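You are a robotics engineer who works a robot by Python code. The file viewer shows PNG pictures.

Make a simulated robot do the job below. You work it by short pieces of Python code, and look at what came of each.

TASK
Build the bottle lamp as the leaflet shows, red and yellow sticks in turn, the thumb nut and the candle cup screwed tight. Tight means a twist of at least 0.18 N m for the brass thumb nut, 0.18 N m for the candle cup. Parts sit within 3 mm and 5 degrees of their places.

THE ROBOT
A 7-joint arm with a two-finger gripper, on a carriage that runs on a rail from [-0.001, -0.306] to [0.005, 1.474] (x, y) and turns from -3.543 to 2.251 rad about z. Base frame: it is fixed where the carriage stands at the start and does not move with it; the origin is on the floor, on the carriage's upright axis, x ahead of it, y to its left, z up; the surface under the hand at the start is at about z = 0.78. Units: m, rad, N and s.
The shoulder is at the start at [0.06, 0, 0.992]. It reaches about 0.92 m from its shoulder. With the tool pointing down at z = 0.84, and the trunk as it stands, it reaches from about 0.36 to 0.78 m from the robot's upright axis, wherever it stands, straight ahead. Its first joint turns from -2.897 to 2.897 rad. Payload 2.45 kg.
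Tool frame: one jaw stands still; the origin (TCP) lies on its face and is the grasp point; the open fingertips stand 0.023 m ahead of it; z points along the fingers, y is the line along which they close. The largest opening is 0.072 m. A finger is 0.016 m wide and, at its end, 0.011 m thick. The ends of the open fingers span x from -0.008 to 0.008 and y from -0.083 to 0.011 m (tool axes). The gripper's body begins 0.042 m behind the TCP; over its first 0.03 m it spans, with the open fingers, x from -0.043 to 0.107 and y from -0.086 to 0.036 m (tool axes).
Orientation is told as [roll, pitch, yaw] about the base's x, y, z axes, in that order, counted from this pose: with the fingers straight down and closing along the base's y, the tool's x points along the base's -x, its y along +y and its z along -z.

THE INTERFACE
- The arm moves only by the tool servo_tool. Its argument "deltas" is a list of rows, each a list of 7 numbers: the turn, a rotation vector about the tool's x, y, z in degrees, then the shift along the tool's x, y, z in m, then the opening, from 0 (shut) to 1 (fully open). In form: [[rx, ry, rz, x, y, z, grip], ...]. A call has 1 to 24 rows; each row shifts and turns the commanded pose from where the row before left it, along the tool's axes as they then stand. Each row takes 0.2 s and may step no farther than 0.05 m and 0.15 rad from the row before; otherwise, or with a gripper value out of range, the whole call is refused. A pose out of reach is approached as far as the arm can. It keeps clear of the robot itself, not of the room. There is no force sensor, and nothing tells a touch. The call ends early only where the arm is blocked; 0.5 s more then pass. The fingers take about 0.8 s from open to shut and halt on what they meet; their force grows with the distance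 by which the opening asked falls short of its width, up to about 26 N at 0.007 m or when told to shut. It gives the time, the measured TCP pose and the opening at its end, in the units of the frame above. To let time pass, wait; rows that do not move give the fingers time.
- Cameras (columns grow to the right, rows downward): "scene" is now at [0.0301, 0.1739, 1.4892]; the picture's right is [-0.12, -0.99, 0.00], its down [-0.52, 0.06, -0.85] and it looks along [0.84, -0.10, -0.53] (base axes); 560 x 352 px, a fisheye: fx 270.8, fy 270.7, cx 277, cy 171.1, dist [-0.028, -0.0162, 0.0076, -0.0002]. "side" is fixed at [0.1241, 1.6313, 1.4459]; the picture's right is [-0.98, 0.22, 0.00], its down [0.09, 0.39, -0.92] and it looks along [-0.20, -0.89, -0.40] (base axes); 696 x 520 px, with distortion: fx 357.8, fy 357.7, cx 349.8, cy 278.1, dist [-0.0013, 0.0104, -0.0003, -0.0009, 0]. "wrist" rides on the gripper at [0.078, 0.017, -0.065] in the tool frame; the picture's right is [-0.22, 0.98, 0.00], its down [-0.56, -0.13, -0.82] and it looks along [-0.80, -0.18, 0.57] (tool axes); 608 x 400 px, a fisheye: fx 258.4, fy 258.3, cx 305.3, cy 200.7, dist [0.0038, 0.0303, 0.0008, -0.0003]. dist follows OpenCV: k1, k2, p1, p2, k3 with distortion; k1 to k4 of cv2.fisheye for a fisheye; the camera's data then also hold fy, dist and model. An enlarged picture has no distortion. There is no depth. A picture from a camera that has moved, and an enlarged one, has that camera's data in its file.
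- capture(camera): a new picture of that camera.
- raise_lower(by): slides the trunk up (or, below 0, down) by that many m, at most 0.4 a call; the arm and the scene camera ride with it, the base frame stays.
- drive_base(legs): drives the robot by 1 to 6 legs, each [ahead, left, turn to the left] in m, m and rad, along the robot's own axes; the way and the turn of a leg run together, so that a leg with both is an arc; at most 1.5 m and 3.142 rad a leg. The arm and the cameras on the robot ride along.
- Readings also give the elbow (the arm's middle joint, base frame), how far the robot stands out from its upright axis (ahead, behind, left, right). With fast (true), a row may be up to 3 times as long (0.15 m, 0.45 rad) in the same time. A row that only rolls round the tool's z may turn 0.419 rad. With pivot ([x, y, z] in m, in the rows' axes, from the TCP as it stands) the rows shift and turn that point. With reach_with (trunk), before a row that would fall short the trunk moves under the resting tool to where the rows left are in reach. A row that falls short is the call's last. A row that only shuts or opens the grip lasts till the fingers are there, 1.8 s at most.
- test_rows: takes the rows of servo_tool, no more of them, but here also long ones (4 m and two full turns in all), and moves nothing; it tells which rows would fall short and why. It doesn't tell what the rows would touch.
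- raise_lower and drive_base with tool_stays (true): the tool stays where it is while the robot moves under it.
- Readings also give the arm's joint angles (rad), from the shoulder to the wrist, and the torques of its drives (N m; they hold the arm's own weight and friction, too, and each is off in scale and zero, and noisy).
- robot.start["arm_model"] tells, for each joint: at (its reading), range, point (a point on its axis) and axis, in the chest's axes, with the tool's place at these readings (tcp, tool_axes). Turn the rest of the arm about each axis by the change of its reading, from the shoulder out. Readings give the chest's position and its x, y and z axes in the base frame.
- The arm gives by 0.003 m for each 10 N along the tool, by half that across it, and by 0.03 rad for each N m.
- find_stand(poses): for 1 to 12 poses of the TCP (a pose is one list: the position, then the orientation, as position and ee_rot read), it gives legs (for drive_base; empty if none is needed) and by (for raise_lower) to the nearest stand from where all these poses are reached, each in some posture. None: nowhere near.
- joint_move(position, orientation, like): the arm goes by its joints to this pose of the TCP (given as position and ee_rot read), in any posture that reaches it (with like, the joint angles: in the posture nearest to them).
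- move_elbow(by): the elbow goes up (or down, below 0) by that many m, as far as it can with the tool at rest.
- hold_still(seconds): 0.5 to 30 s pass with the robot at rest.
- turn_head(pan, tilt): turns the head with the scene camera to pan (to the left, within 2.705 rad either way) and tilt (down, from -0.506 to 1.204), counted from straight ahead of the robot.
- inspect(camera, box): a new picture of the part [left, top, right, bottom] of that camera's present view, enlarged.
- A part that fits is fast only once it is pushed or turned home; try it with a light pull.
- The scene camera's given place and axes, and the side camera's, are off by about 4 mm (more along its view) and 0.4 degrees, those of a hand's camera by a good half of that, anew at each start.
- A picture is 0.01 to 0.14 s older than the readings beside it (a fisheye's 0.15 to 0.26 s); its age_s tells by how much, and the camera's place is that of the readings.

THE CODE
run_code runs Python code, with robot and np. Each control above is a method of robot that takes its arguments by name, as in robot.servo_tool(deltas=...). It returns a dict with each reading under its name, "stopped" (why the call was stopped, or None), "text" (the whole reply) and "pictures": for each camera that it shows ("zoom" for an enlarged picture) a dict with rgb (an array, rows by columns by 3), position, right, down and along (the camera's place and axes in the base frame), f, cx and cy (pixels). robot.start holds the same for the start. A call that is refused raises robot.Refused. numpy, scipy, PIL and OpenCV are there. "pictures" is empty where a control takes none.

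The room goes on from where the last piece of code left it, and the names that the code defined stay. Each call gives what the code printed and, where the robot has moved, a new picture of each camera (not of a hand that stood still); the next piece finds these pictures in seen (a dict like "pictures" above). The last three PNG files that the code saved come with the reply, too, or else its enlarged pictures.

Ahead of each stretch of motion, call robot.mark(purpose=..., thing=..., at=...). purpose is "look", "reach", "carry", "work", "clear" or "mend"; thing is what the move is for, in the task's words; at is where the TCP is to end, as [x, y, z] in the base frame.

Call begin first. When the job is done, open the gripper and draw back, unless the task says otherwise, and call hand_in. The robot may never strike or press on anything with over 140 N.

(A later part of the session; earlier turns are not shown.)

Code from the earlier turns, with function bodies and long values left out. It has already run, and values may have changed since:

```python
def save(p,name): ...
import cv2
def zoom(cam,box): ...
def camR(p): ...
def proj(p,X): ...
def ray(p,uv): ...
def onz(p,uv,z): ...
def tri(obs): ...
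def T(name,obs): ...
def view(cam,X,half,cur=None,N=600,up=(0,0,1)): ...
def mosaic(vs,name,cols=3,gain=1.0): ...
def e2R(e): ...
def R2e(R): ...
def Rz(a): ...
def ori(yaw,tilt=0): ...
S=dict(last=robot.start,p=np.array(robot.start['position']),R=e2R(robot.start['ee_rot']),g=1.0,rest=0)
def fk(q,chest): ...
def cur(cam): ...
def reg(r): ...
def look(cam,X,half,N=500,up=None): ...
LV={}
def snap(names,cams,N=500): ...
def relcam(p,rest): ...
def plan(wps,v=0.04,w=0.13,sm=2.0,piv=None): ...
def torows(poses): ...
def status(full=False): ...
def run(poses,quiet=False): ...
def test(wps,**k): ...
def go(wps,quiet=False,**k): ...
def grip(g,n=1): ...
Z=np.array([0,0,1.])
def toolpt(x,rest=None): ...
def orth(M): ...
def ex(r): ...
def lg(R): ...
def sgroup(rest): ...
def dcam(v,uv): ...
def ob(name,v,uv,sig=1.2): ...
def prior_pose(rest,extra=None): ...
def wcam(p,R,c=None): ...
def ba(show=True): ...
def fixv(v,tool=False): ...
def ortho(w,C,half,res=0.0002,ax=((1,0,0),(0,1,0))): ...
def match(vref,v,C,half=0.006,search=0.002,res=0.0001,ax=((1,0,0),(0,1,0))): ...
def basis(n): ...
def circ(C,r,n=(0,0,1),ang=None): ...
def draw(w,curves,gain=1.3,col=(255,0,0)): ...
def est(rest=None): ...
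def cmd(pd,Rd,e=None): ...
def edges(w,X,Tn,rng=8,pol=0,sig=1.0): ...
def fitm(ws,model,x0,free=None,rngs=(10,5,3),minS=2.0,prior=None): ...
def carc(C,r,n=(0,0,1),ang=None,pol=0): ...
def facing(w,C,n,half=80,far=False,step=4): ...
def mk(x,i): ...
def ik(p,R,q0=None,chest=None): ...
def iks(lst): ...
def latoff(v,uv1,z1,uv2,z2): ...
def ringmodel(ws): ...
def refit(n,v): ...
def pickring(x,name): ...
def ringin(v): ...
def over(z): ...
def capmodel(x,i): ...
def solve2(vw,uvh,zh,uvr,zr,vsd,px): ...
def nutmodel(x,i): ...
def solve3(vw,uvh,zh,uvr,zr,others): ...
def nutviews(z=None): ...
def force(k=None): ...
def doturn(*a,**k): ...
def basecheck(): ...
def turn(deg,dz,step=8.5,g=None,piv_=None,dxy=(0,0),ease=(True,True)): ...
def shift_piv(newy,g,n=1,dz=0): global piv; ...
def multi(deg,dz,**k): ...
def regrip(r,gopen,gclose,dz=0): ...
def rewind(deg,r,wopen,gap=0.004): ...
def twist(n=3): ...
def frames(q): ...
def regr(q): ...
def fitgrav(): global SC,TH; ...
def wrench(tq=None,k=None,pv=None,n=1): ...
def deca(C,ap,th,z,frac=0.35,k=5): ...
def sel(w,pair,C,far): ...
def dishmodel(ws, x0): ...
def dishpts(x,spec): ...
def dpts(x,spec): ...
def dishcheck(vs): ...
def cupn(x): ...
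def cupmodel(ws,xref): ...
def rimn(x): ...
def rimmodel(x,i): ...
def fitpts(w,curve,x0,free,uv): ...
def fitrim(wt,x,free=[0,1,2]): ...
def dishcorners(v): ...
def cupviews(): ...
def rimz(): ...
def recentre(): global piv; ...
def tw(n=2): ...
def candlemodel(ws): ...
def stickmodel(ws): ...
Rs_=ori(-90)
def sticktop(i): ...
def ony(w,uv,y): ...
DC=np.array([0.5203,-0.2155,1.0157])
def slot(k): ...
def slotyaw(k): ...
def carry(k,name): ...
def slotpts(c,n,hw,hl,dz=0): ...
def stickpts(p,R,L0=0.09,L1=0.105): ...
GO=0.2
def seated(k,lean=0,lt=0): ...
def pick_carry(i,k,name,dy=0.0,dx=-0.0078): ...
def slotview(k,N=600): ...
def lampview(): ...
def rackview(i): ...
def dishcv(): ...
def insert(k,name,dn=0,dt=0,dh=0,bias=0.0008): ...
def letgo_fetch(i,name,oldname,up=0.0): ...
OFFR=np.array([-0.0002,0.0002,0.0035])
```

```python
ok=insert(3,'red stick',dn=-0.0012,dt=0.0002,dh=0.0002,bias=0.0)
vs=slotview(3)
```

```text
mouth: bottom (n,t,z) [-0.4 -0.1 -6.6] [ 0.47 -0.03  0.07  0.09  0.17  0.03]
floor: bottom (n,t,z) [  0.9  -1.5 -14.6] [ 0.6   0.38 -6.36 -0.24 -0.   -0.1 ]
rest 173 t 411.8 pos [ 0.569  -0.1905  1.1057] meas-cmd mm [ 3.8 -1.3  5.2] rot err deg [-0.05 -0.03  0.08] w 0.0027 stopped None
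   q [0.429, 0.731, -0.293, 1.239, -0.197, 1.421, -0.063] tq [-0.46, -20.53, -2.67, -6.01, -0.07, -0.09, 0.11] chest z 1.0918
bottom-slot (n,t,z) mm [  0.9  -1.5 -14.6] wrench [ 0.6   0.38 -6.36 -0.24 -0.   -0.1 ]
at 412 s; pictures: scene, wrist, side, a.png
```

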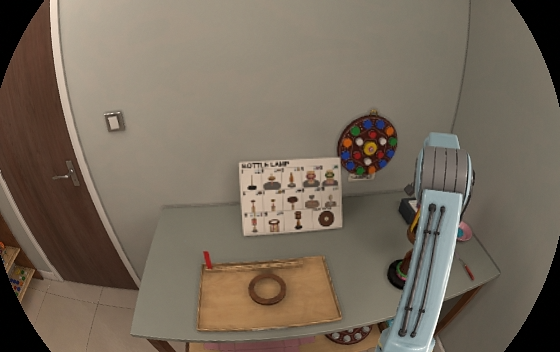

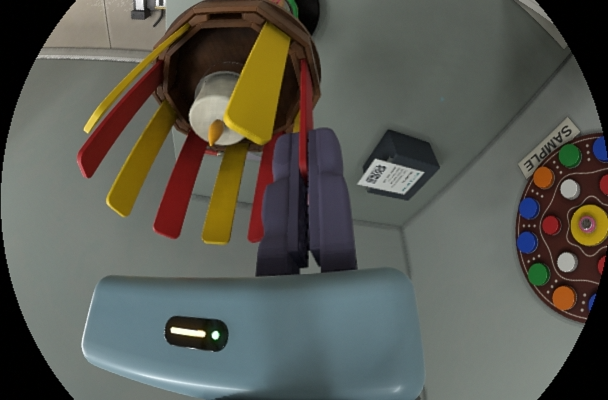

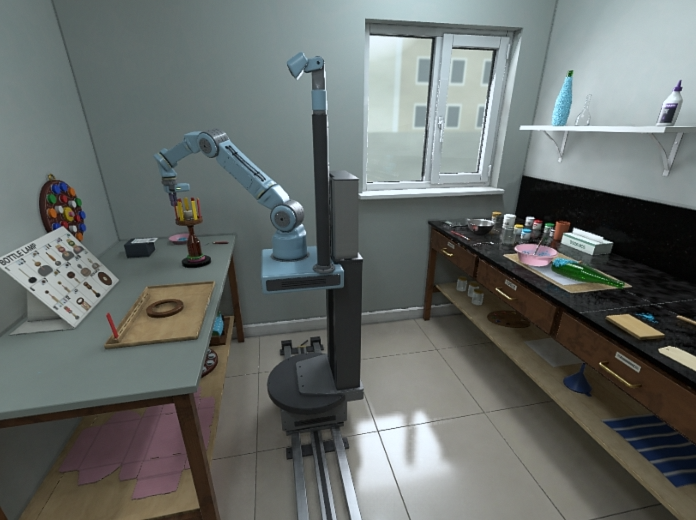

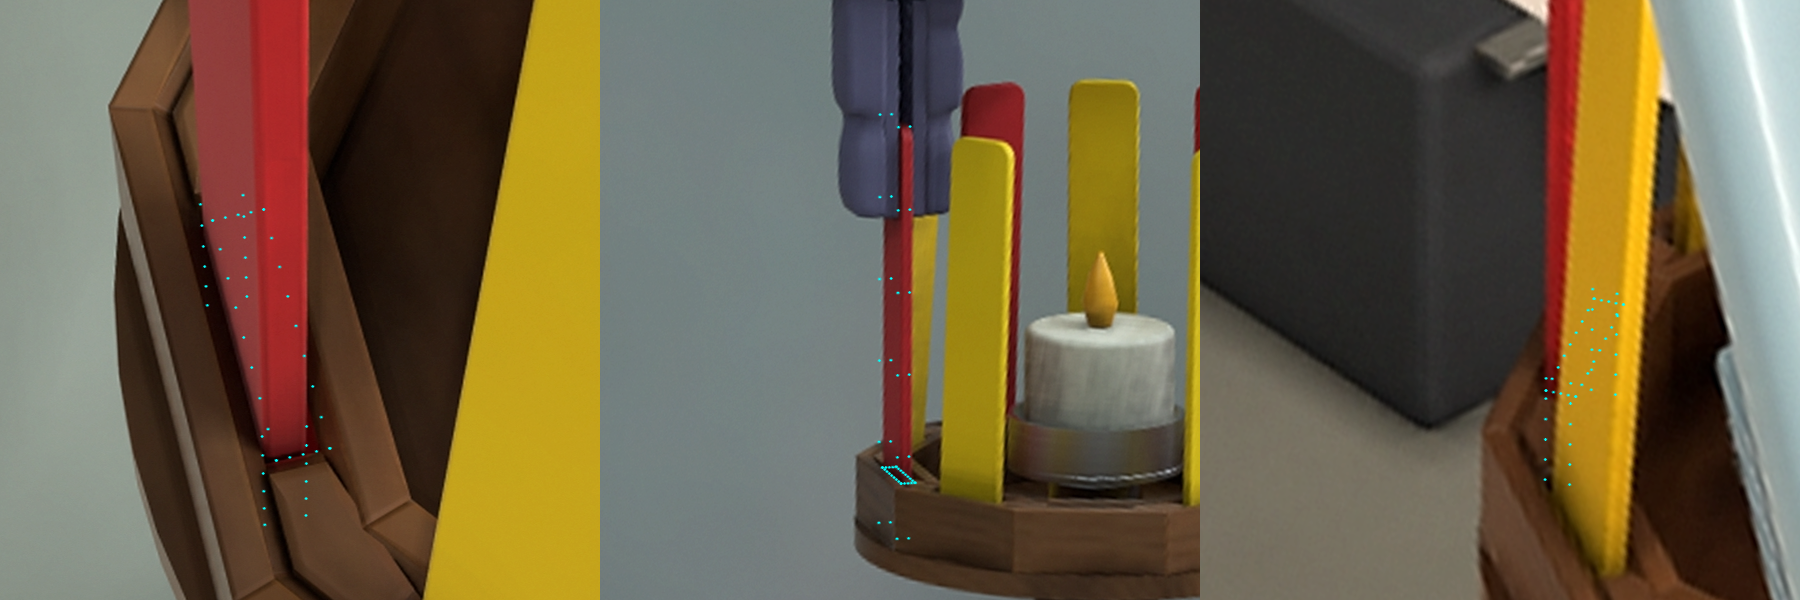

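```python
OFFR=np.array([-0.0008,0.0,0.0035])
letgo_fetch(0,'red stick','red stick')
rackview(0)
mosaic([np.clip(255*(LV['ring','wrist',S['rest']]['rgb']/255.)**0.55,0,255).astype(np.uint8)],'b.png',1)
```

```text
rest 175 t 418.2 pos [0.6606 0.497  0.8894] meas-cmd mm [ 4.8 -0.8  2.5] rot err deg [0.  0.  0.1] w 0.0144 stopped None
   q [-0.658, 1.232, -0.356, 0.881, 0.028, 1.274, 1.562] tq [0.15, -29.42, -3.27, -7.26, 0.17, 0.09, 0.05] chest z 1.0917
tcp - sticktop mm [ 9.9 -1.5  0. ]
at 418 s; pictures: scene, wrist, side, a.png, b.png
```

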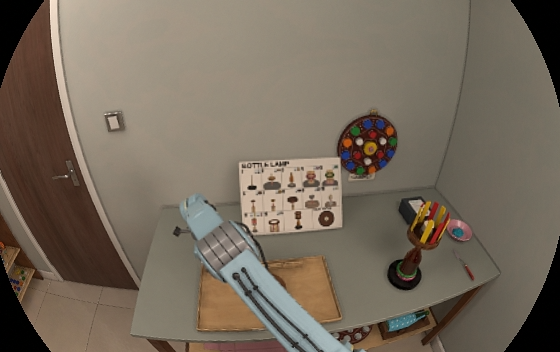

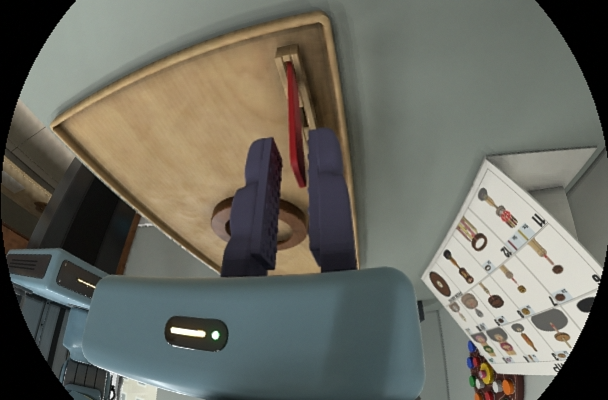

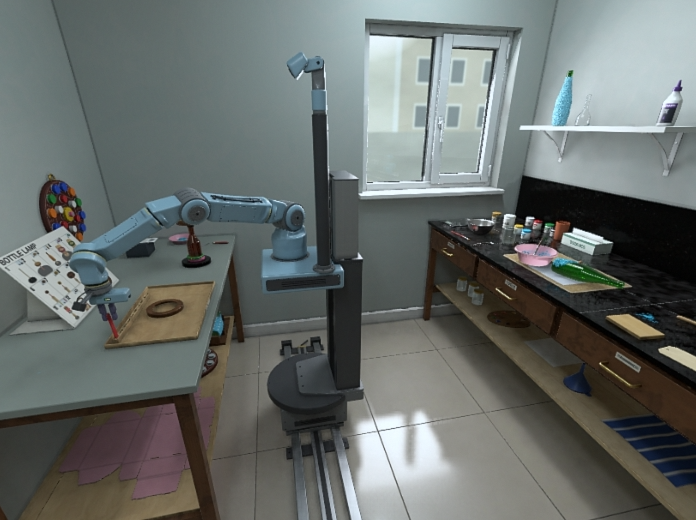

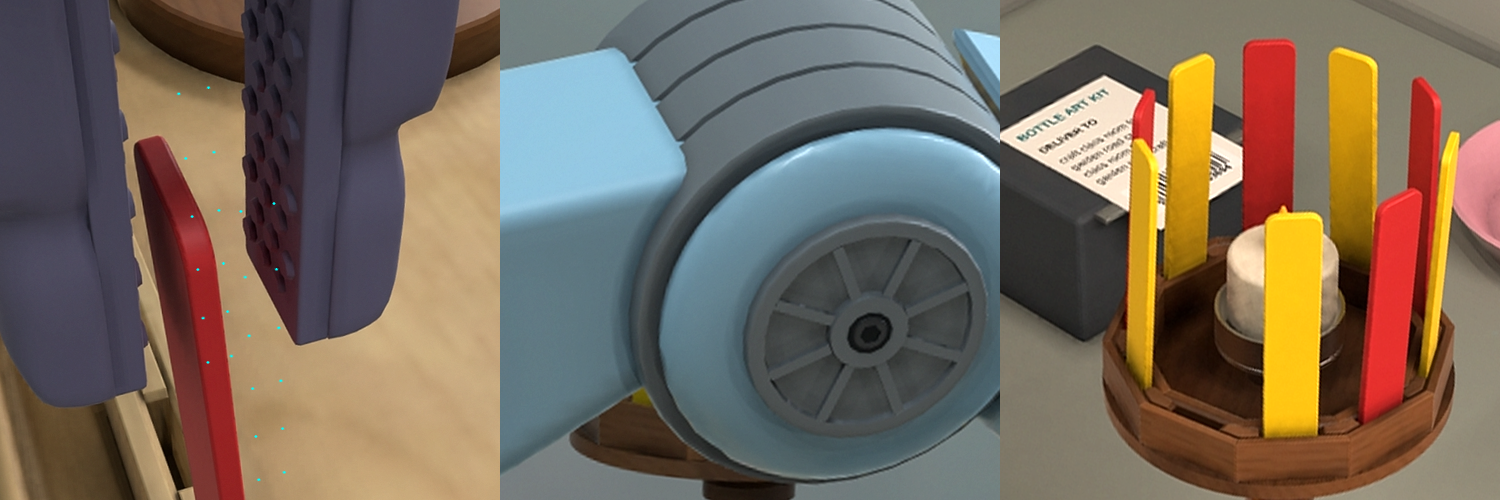

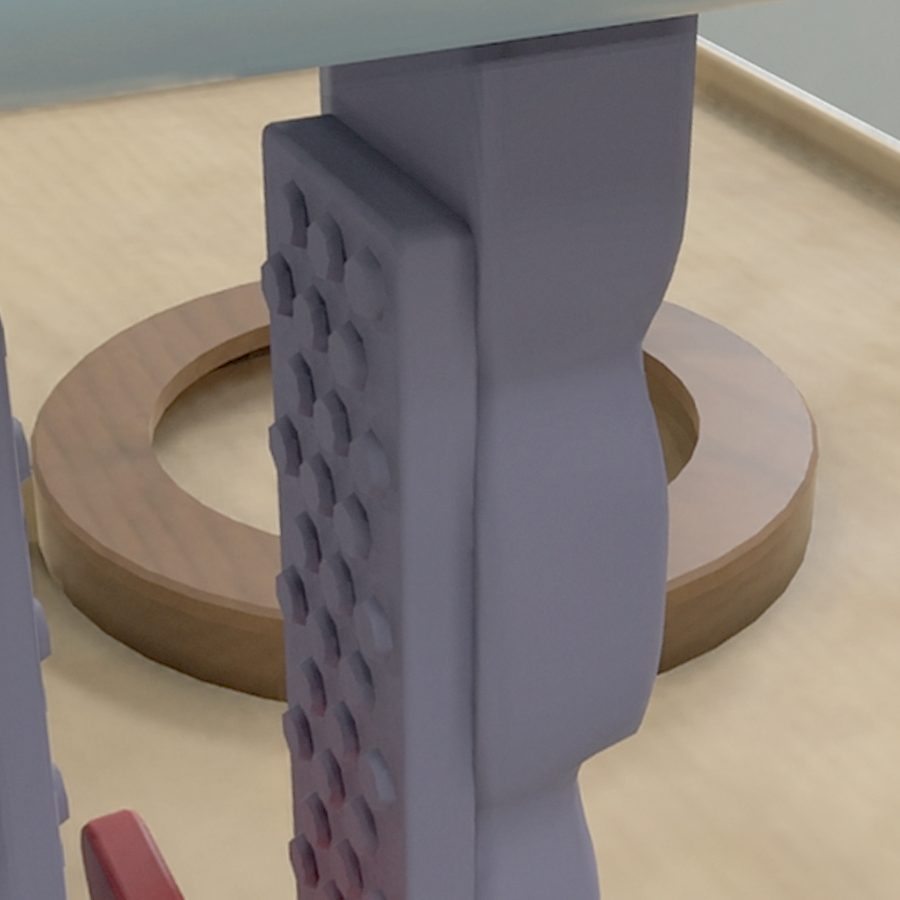

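```python
pick_carry(0,5,'red stick',dy=0.0,dx=-0.008)
vs=slotview(5)
```

```text
w 0.0027 tcp-top [ 0.4 -2.2  1.5]
rest 178 t 424.9 pos [ 0.5114 -0.1645  1.1281] meas-cmd mm [ 1.6 -2.7  3. ] rot err deg [-0.1  -0.08 -0.3 ] w 0.0027 stopped None
   q [0.586, 0.539, -0.026, 1.496, -0.351, 1.3, -1.157] tq [-0.08, -21.25, -1.44, -8.08, 0.0, -0.19, 0.04] chest z 1.0917
bottom-slot (n,t,z) mm [-1.9 -0.9  7.4] wrench [ 0.36  0.04 -0.17 -0.03 -0.1  -0.03]
at 425 s; pictures: scene, wrist, side, a.png
```

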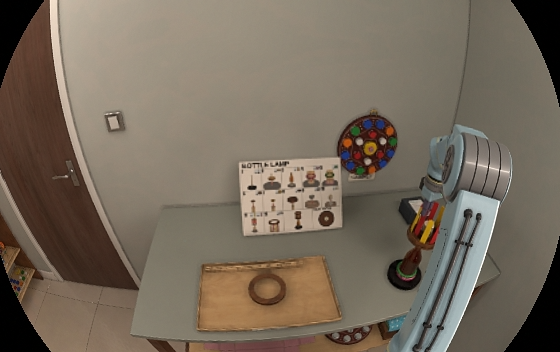

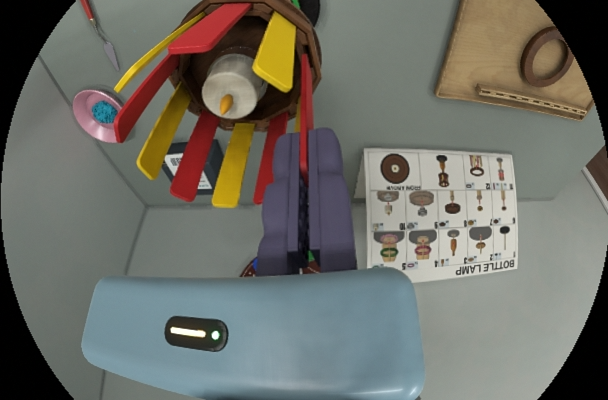

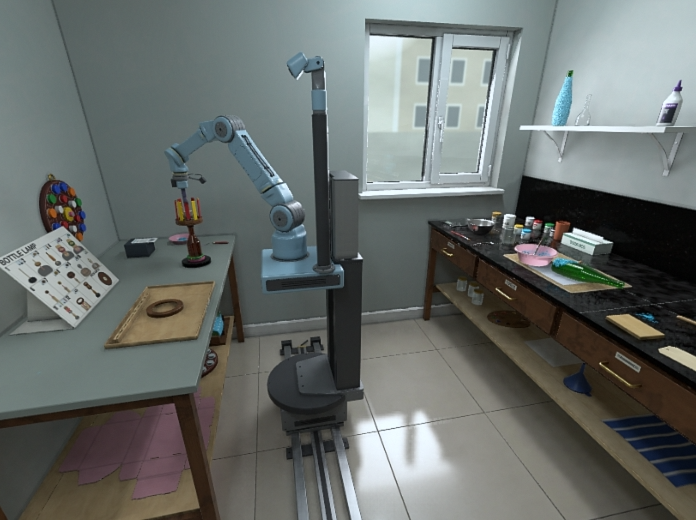

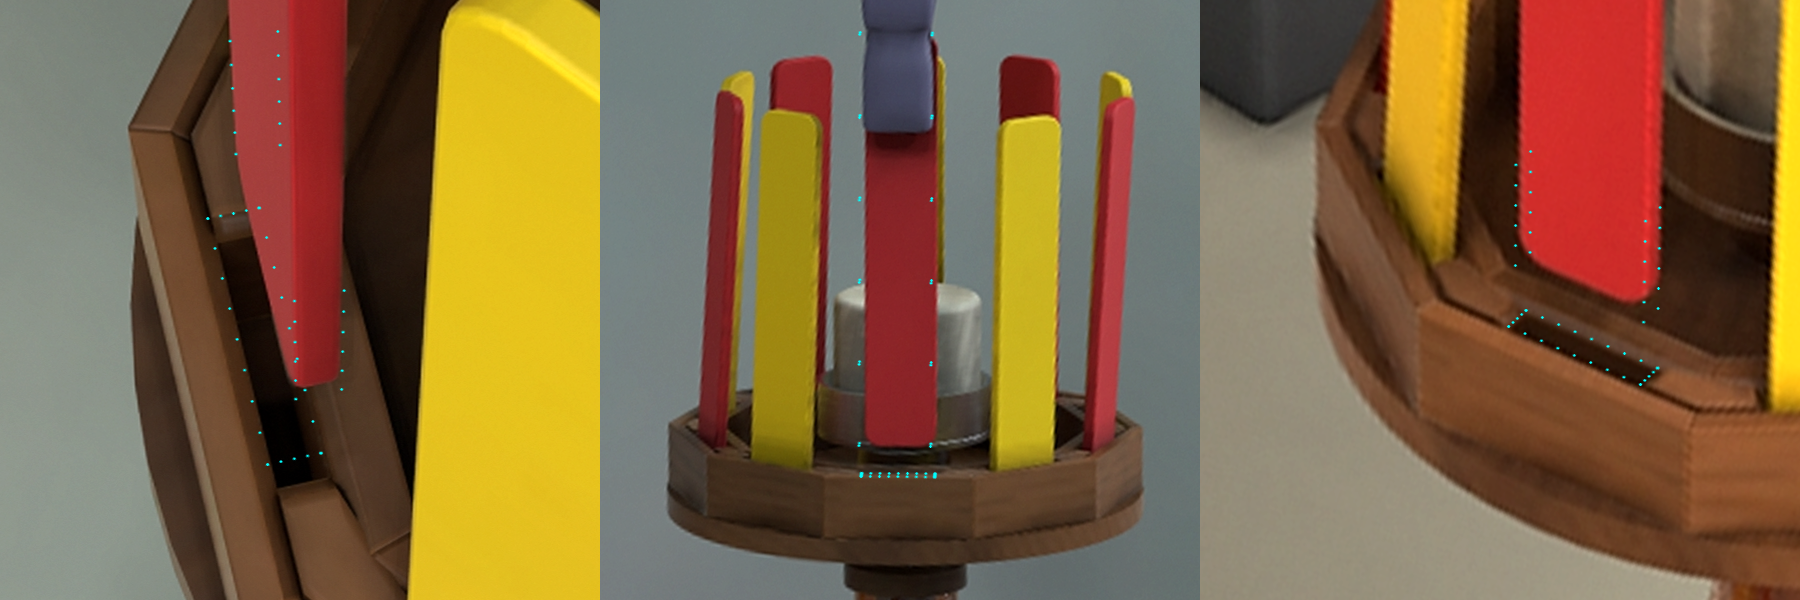

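```python
ok=insert(5,'red stick',dn=0.0016,dt=0.0006,dh=0.0005,bias=0.0)
vs=slotview(5)
```

```text
mouth: bottom (n,t,z) [ 0.5 -0.  -5.9] [ 0.47  0.21 -0.14 -0.06 -0.06 -0.03]
floor: bottom (n,t,z) [ -0.3  -0.  -14.8] [ 0.68  0.6  -4.92 -0.19 -0.04 -0.02]
rest 180 t 426.7 pos [ 0.51   -0.1632  1.106 ] meas-cmd mm [ 1.1 -2.8  5.4] rot err deg [-0.1  -0.08 -0.42] w 0.0027 stopped None
   q [0.585, 0.557, -0.024, 1.539, -0.326, 1.225, -1.129] tq [-0.56, -18.87, -1.14, -6.47, 0.01, -0.21, 0.03] chest z 1.0917
bottom-slot (n,t,z) mm [ -0.3  -0.  -14.8] wrench [ 0.68  0.6  -4.92 -0.19 -0.04 -0.02]
at 427 s; pictures: scene, wrist, side, a.png
```

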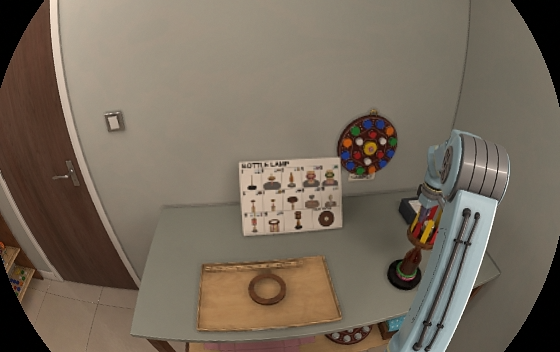

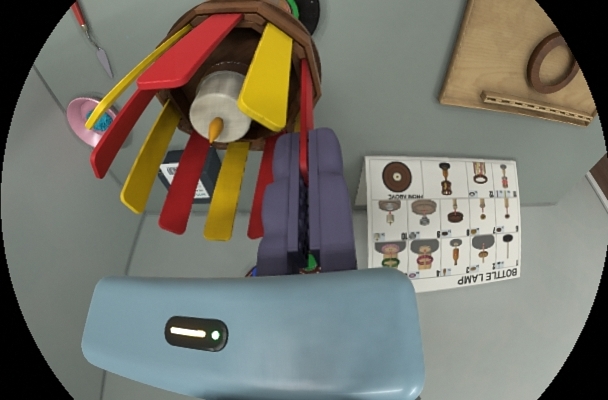

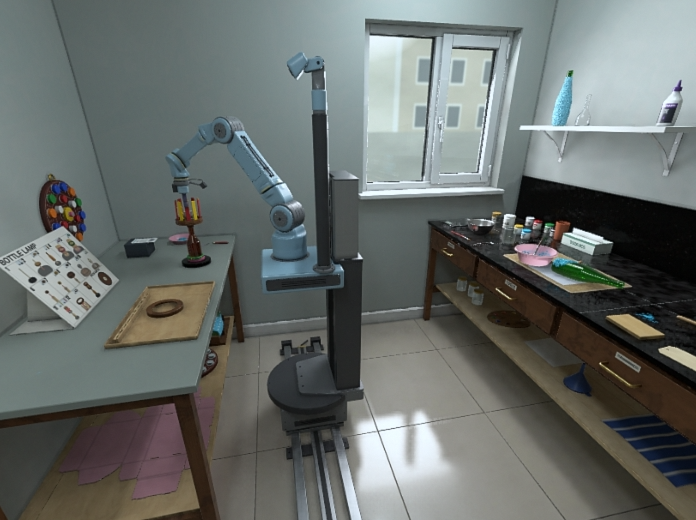

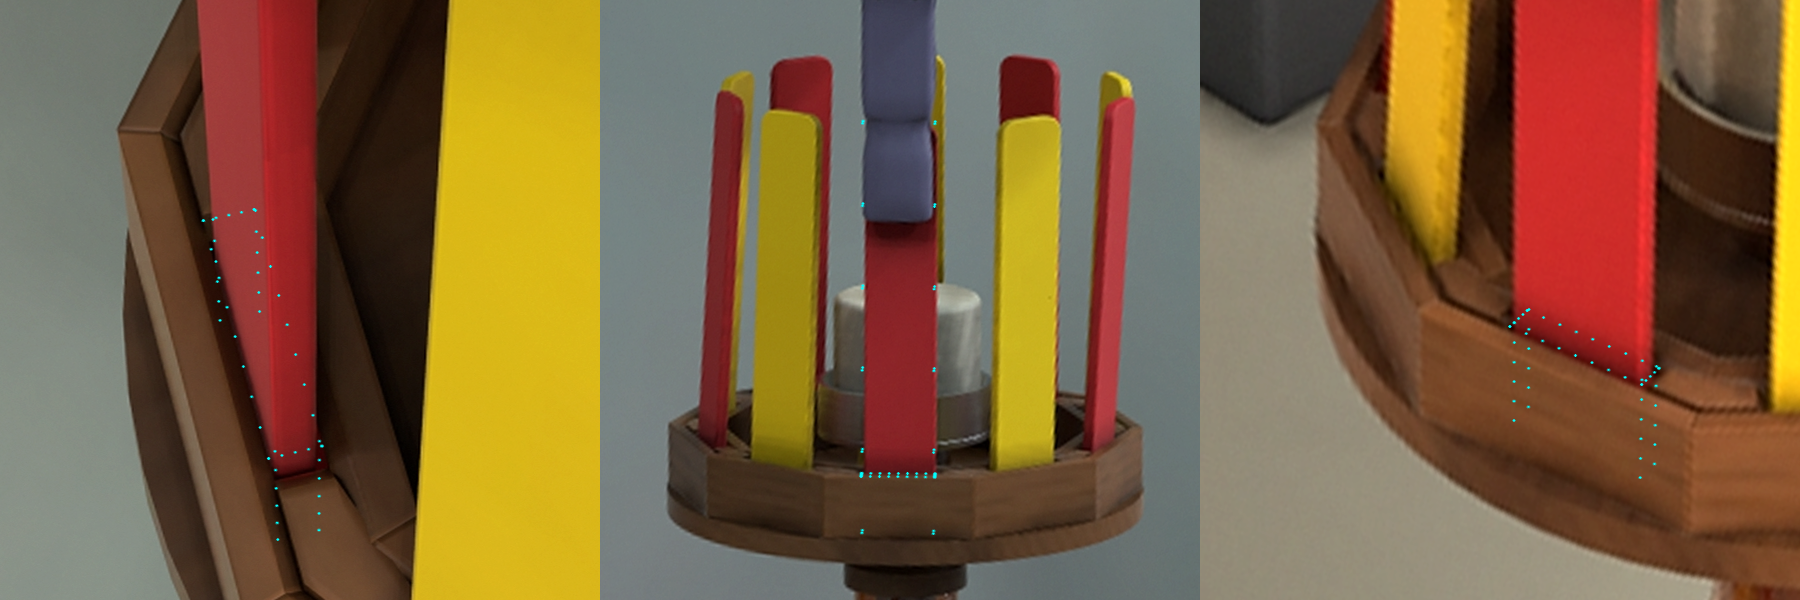

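```python
keys=[127,133,145,151,157,163,169,175]
rw=[fixv(LV['ring','wrist',k]) for k in keys]
sc_=fixv(look('scene',[0.55,0.298,0.79],0.075,N=900)); sd_=fixv(look('side',[0.55,0.298,0.79],0.075,N=900))
def ringmodel(ws):
    def model(x,i):
        w=ws[i]; C=np.array([x[0],x[1],x[2]])
        far=facing(w,C,Z,75,far=True); near=facing(w,C,Z,75)
        return [carc(C-0.0005*Z,x[3]-0.0003,Z,far),carc(C,x[4],Z,near),carc(C,x[4],Z,facing(w,C,Z,60,far=True)),carc(C-x[5]*Z,x[3],Z,near),carc(C-x[6]*Z,x[4],Z,facing(w,C,Z,50,far=True))]
    return model
use=rw[:3]+[sc_,sd_]
x0=[0.55,0.298,0.798,0.062,0.044,0.0135,0.0035]
x,e,nn=fitm(use,ringmodel(use),x0,free=[0,1,2],rngs=(25,15,8))
x,e,nn=fitm(use,ringmodel(use),x,rngs=(8,5,3)); print(np.round(x*1000,1),e,nn)
for w in rw+[sc_,sd_]:
    xx,e,nn=fitm([w],ringmodel([w]),x,free=[0,1],rngs=(15,8,4)); print(np.round(xx[:2]*1000,1),round(e,2),nn)
XR=x
mosaic([draw(w,[c_[0] for c_ in ringmodel([w])(x,0)],col=(0,255,255)) for w in (rw[1],sc_,sd_,rw[5])],'a.png',2)
```

```text
[551.4 296.7 801.3  63.   44.2  14.9   2.7] 0.7485844403842781 399
[550.7 296.8] 1.99 160
[551.4 296.6] 0.28 138
[551.4 297.3] 0.69 149
[553.6 298.1] 1.19 109
[553.5 298.6] 0.63 52
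[551.1 298.6] 1.48 45
[552.6 299.4] 0.49 92
[554.3 300.8] 2.54 19
[551.6 296.3] 1.16 123
[550.5 301.5] 1.1 103
at 427 s; pictures: a.png
```

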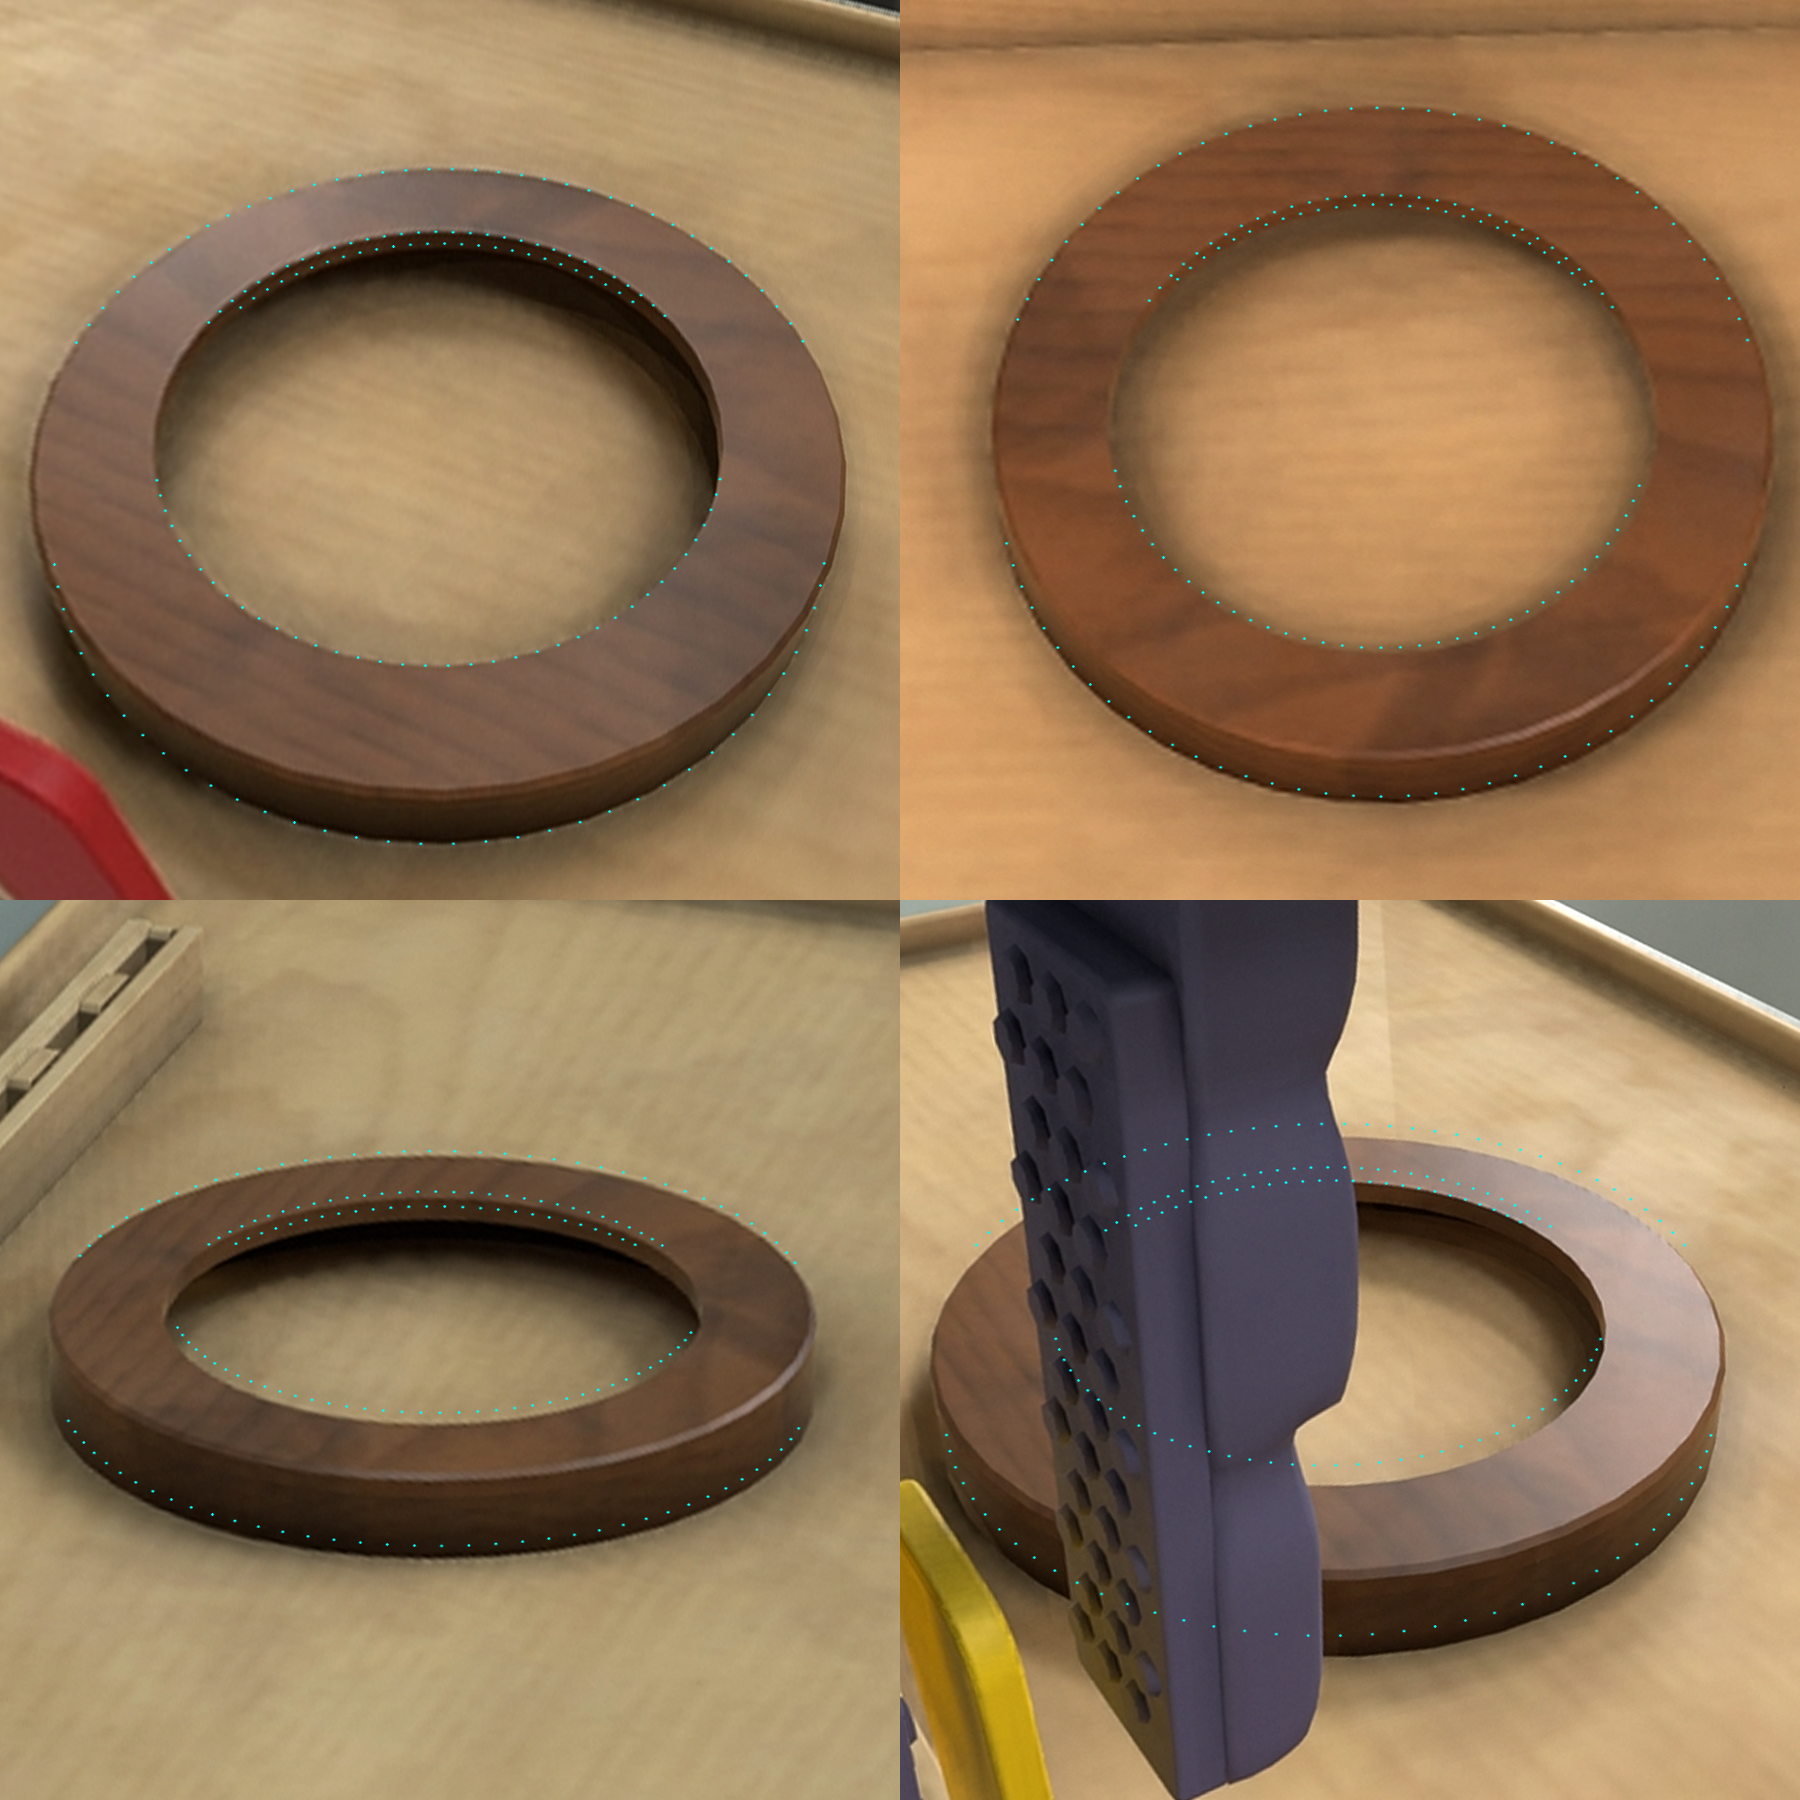

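```python
x=np.array([0.551,0.2975,0.7995,0.063,0.044,0.015,0.004])
outs=[]
for w in (sd_,rw[5],rw[7]):
    xx,e,nn=fitm([w],ringmodel([w]),x,free=[0,1],rngs=(15,8,4)); print(np.round(xx*1000,1),e,nn)
    C=xx[:3]; far=facing(w,C,Z,50,far=True,step=10)
    im=np.clip(255*(w['rgb']/255.)**0.45*1.3,0,255).astype(np.uint8); w2=dict(w); w2['rgb']=im
    im=draw(w2,[c_[0] for c_ in ringmodel([w])(xx,0)],gain=1,col=(0,255,255)); w2['rgb']=im
    im=draw(w2,[circ(C-0.015*Z,r,Z,far) for r in(0.057,0.060,0.063)],gain=1,col=(255,0,255))
    outs.append(cv2.resize(im[250:420,150:750],None,fx=3,fy=3,interpolation=cv2.INTER_CUBIC))
mosaic(outs,'a.png',1)
```

```text
[551.6 297.9 799.5  63.   44.   15.    4. ] 0.595387321861797 77
[552.5 298.7 799.5  63.   44.   15.    4. ] 0.738194567075263 109
[554.4 302.3 799.5  63.   44.   15.    4. ] 1.3202458073776975 76
at 427 s; pictures: a.png
```

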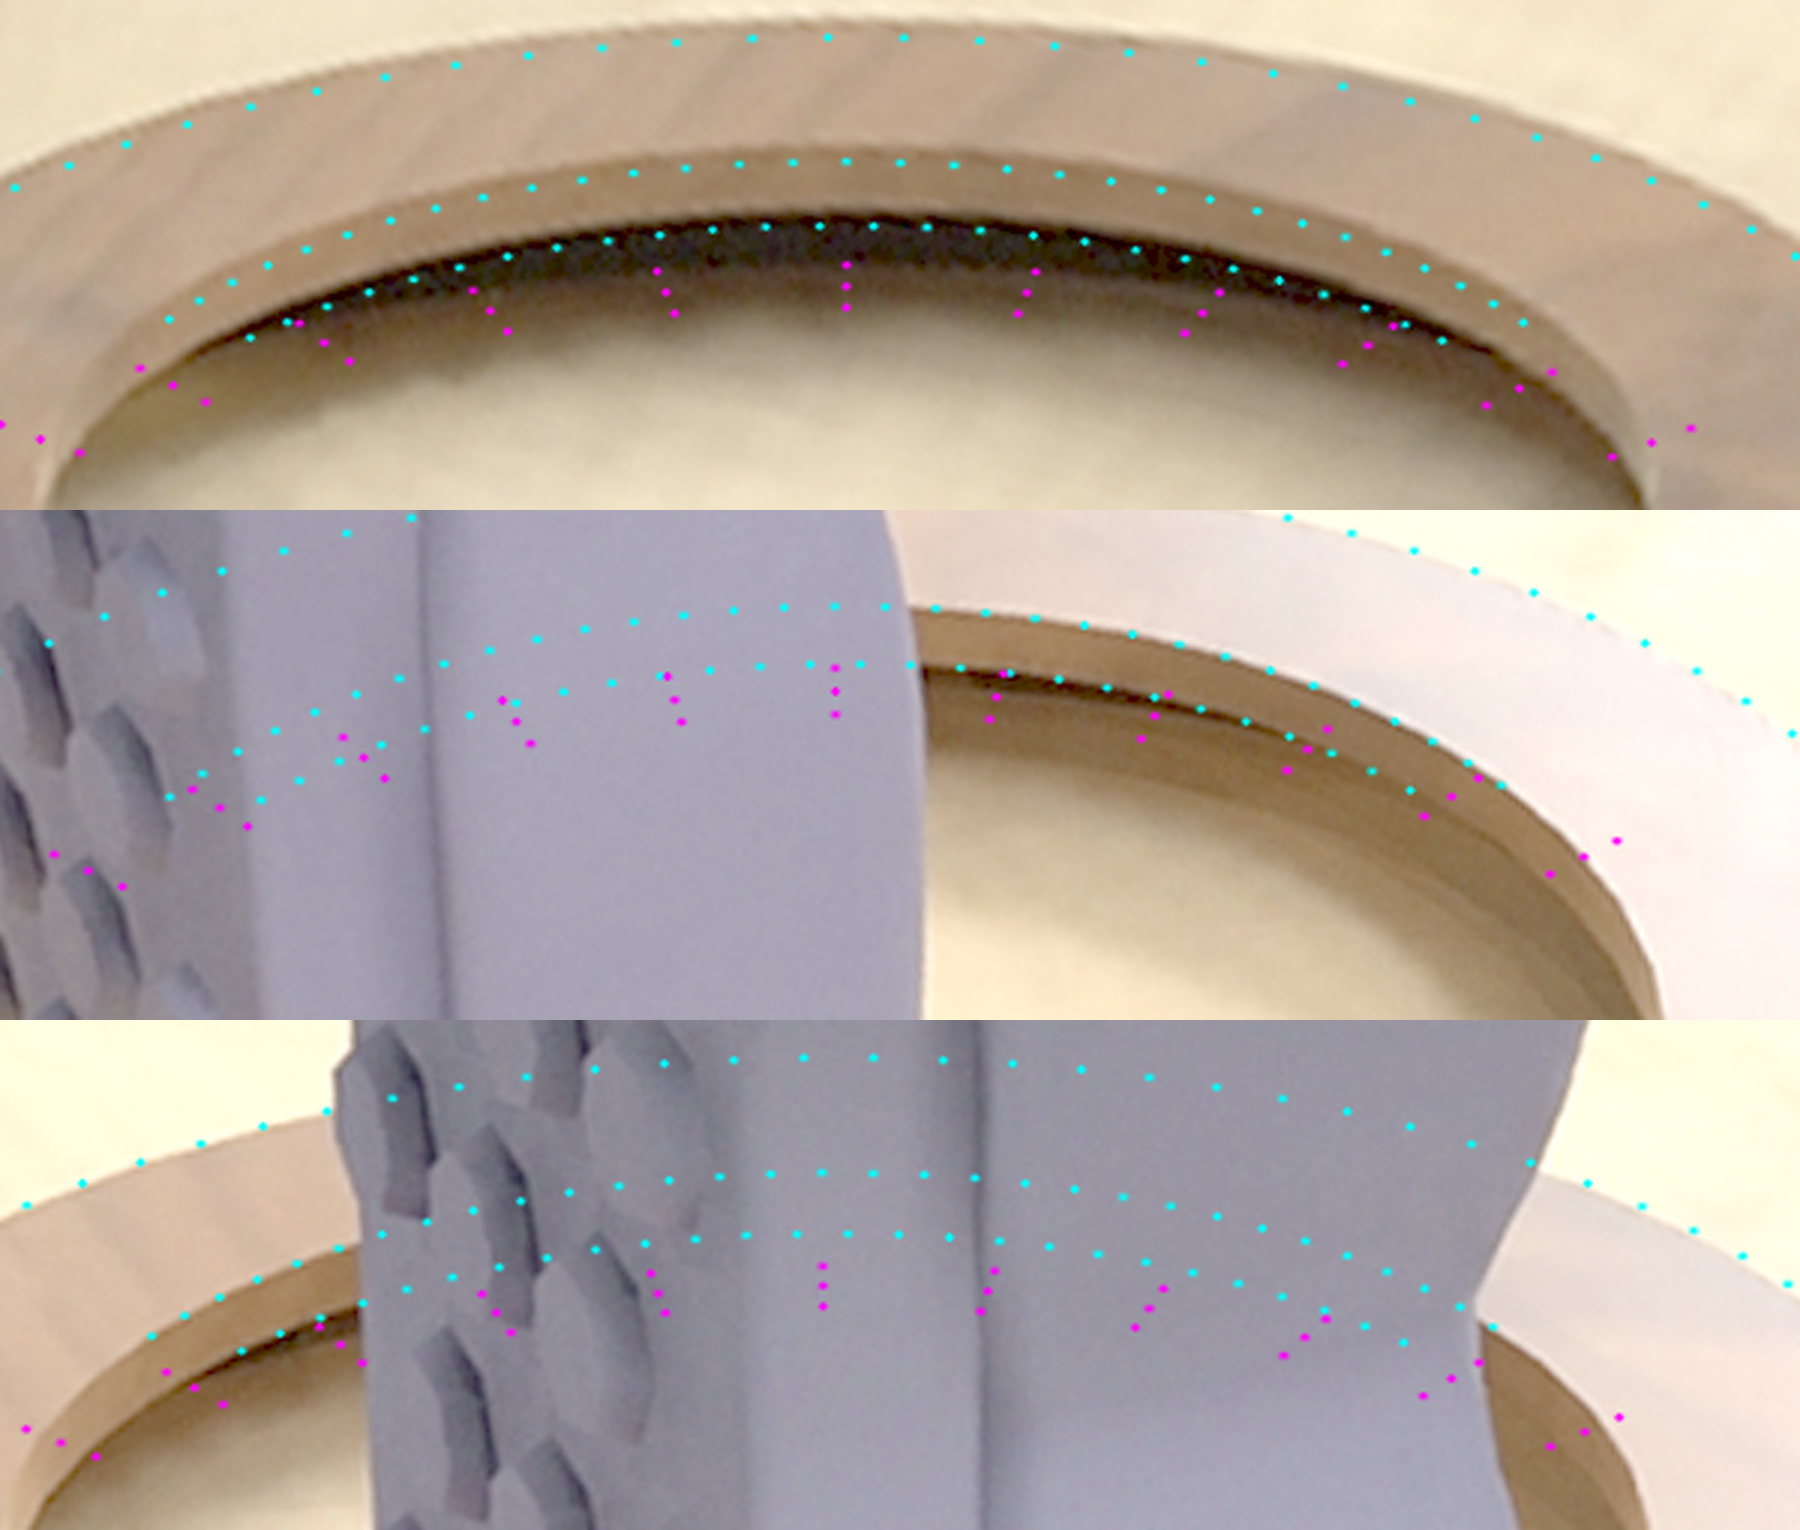

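```python
RC=np.array([0.5512,0.2975,0.7995]); Rr_=ori(60); nr=Rr_[:,1]; print(nr)
ptr=RC+(0.063+0.005)*nr+0.012*Z; pcr=ptr-np.array([0.0016,-0.0014,0.0036])
letgo_fetch(None,None,'red stick')
robot.mark(purpose='reach',thing='top ring',at=list(ptr))
wps=[(np.array([0.505,-0.07,S['p'][2]-0.005]),ori(22),0.3),(pcr+np.array([0,-0.025,0.085]),Rr_,0.5),(pcr+0.03*Z,Rr_,None,0.03),(pcr,Rr_,None,0.012)]
go(wps,v=0.045)
p,R=est(); print('tcp in ring frame (r,t,z) mm',np.round(np.array([(p-RC)@nr,(p-RC)@Rr_[:,0],(p-RC)[2]])*1000,1))
vs=[fixv(look(cam,RC+0.02*nr,0.08,N=600,up=(0,0,1))) for cam in('wrist','side','scene')]
rcv=lambda C:[circ(C,0.063),circ(C,0.044),circ(C-0.015*Z,0.063)]
mosaic([draw(w,rcv(RC),col=(0,255,255)) for w in vs],'a.png',3)
```

```text
[-0.866  0.5    0.   ]
rest 182 t 432.8 pos [0.4924 0.3308 0.8105] meas-cmd mm [ 1.7 -2.1  2.6] rot err deg [-0.05  0.03 -0.24] w 0.0351 stopped None
   q [-0.337, 0.955, 0.084, 1.939, -0.344, 0.3, -0.475] tq [-0.51, -23.19, -1.21, -3.6, 0.07, -0.09, 0.1] chest z 1.0917
tcp in ring frame (r,t,z) mm [67.   0.6 11.1]
at 433 s; pictures: scene, wrist, side, a.png
```

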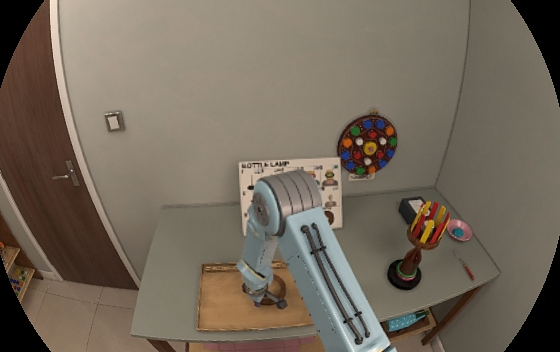

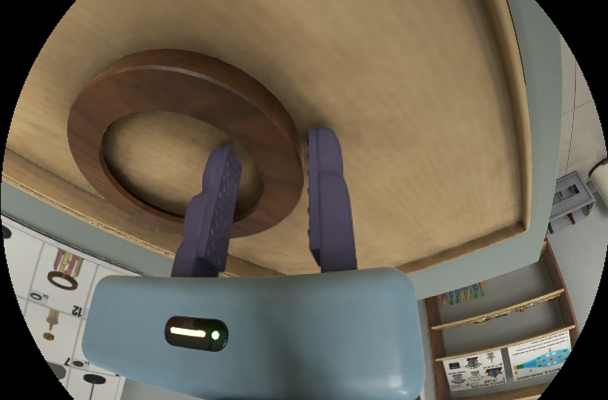

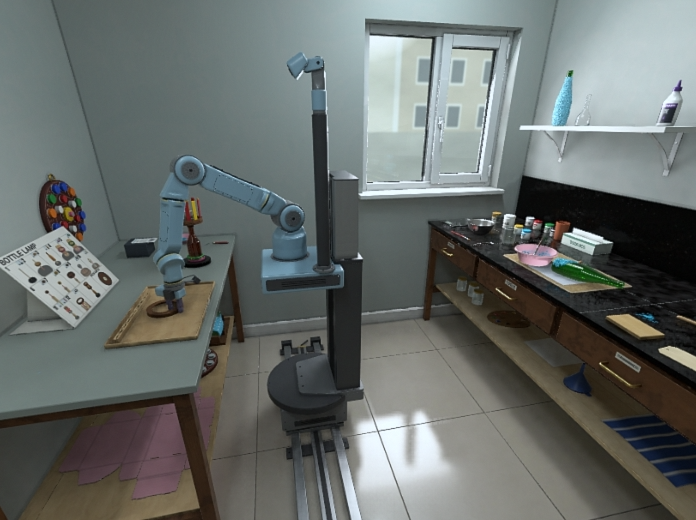

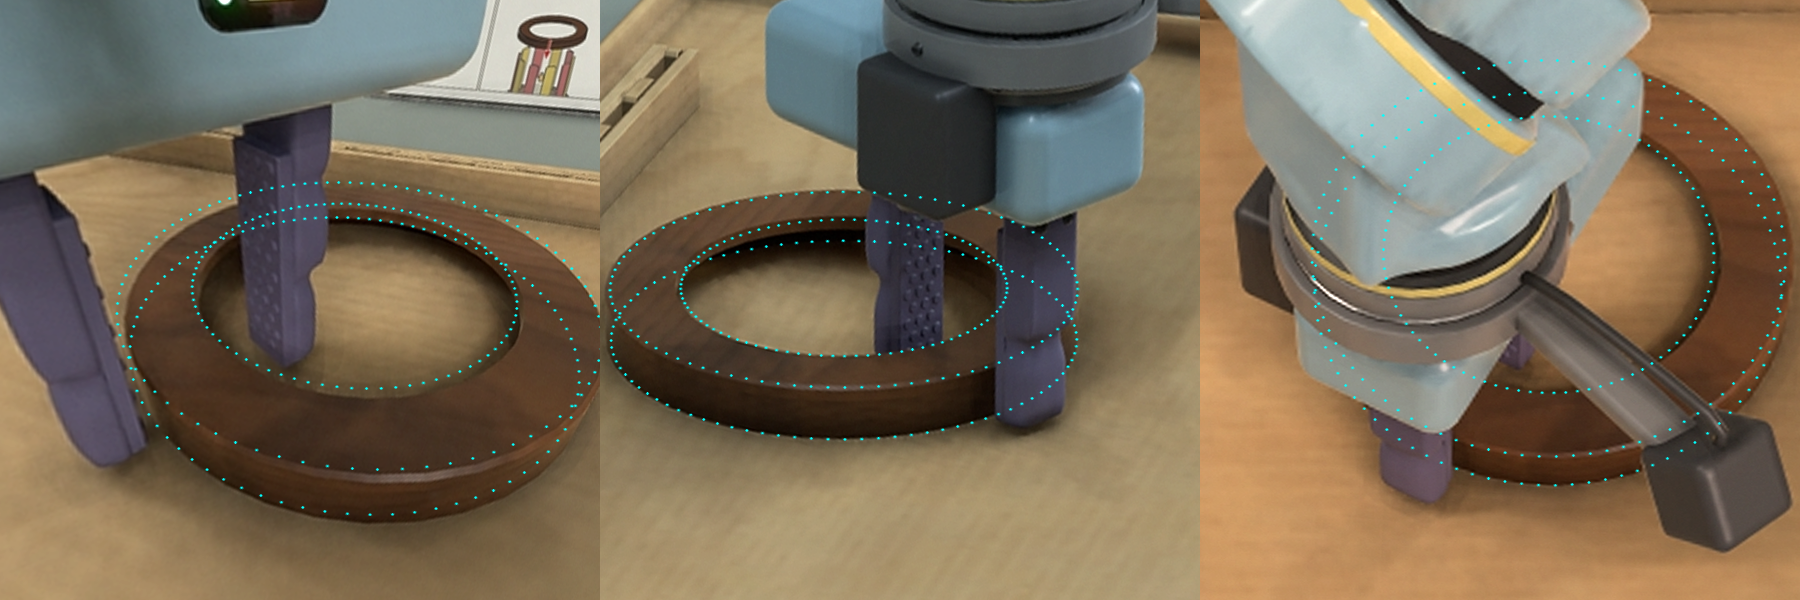

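```python
def fitring_tool(C0,free=[0,1,2],rngs=(20,10,5,3)):
    p,R=est(); w=fixv(look('wrist',p+R@C0,0.085,N=1000,up=(0,0,1)),tool=True)
    def model(x,i):
        C=x[:3]; n=np.array([x[3],x[4],-1.0]); n/=np.linalg.norm(n)
        far=facing(w,C,n,85,far=True); near=facing(w,C,n,55)
        return [carc(C-0.0005*n,0.0627,n,far),carc(C,0.044,n),carc(C-0.015*n,0.063,n,near)]
    x,e,nn=fitm([w],model,np.r_[C0,0,0],free=[0,1,2],rngs=rngs)
    if len(free)>3: x,e,nn=fitm([w],model,x,free=free,rngs=(6,4,3))
    print('ring in tool mm',np.round(x[:3]*1000,1),'tilt deg',np.round(np.degrees(x[3:]),2),e,nn)
    return x,draw(w,[c_[0] for c_ in model(x,0)],col=(0,255,255),gain=1.6)
xr,im=fitring_tool(np.array([0.0,-0.0682,0.0125]),free=[0,1,2,3,4])
w=fixv(look('scene',DC+0.04*Z,0.085,N=1000))
mosaic([im,draw(w,dishcv()+[seated(k)[11::12] for k in range(10)],col=(0,255,255))],'a.png',2)
```

```text
ring in tool mm [  0.9 -67.8  12.7] tilt deg [0.19 0.32] 0.7657309391415108 120
at 433 s; pictures: a.png
```

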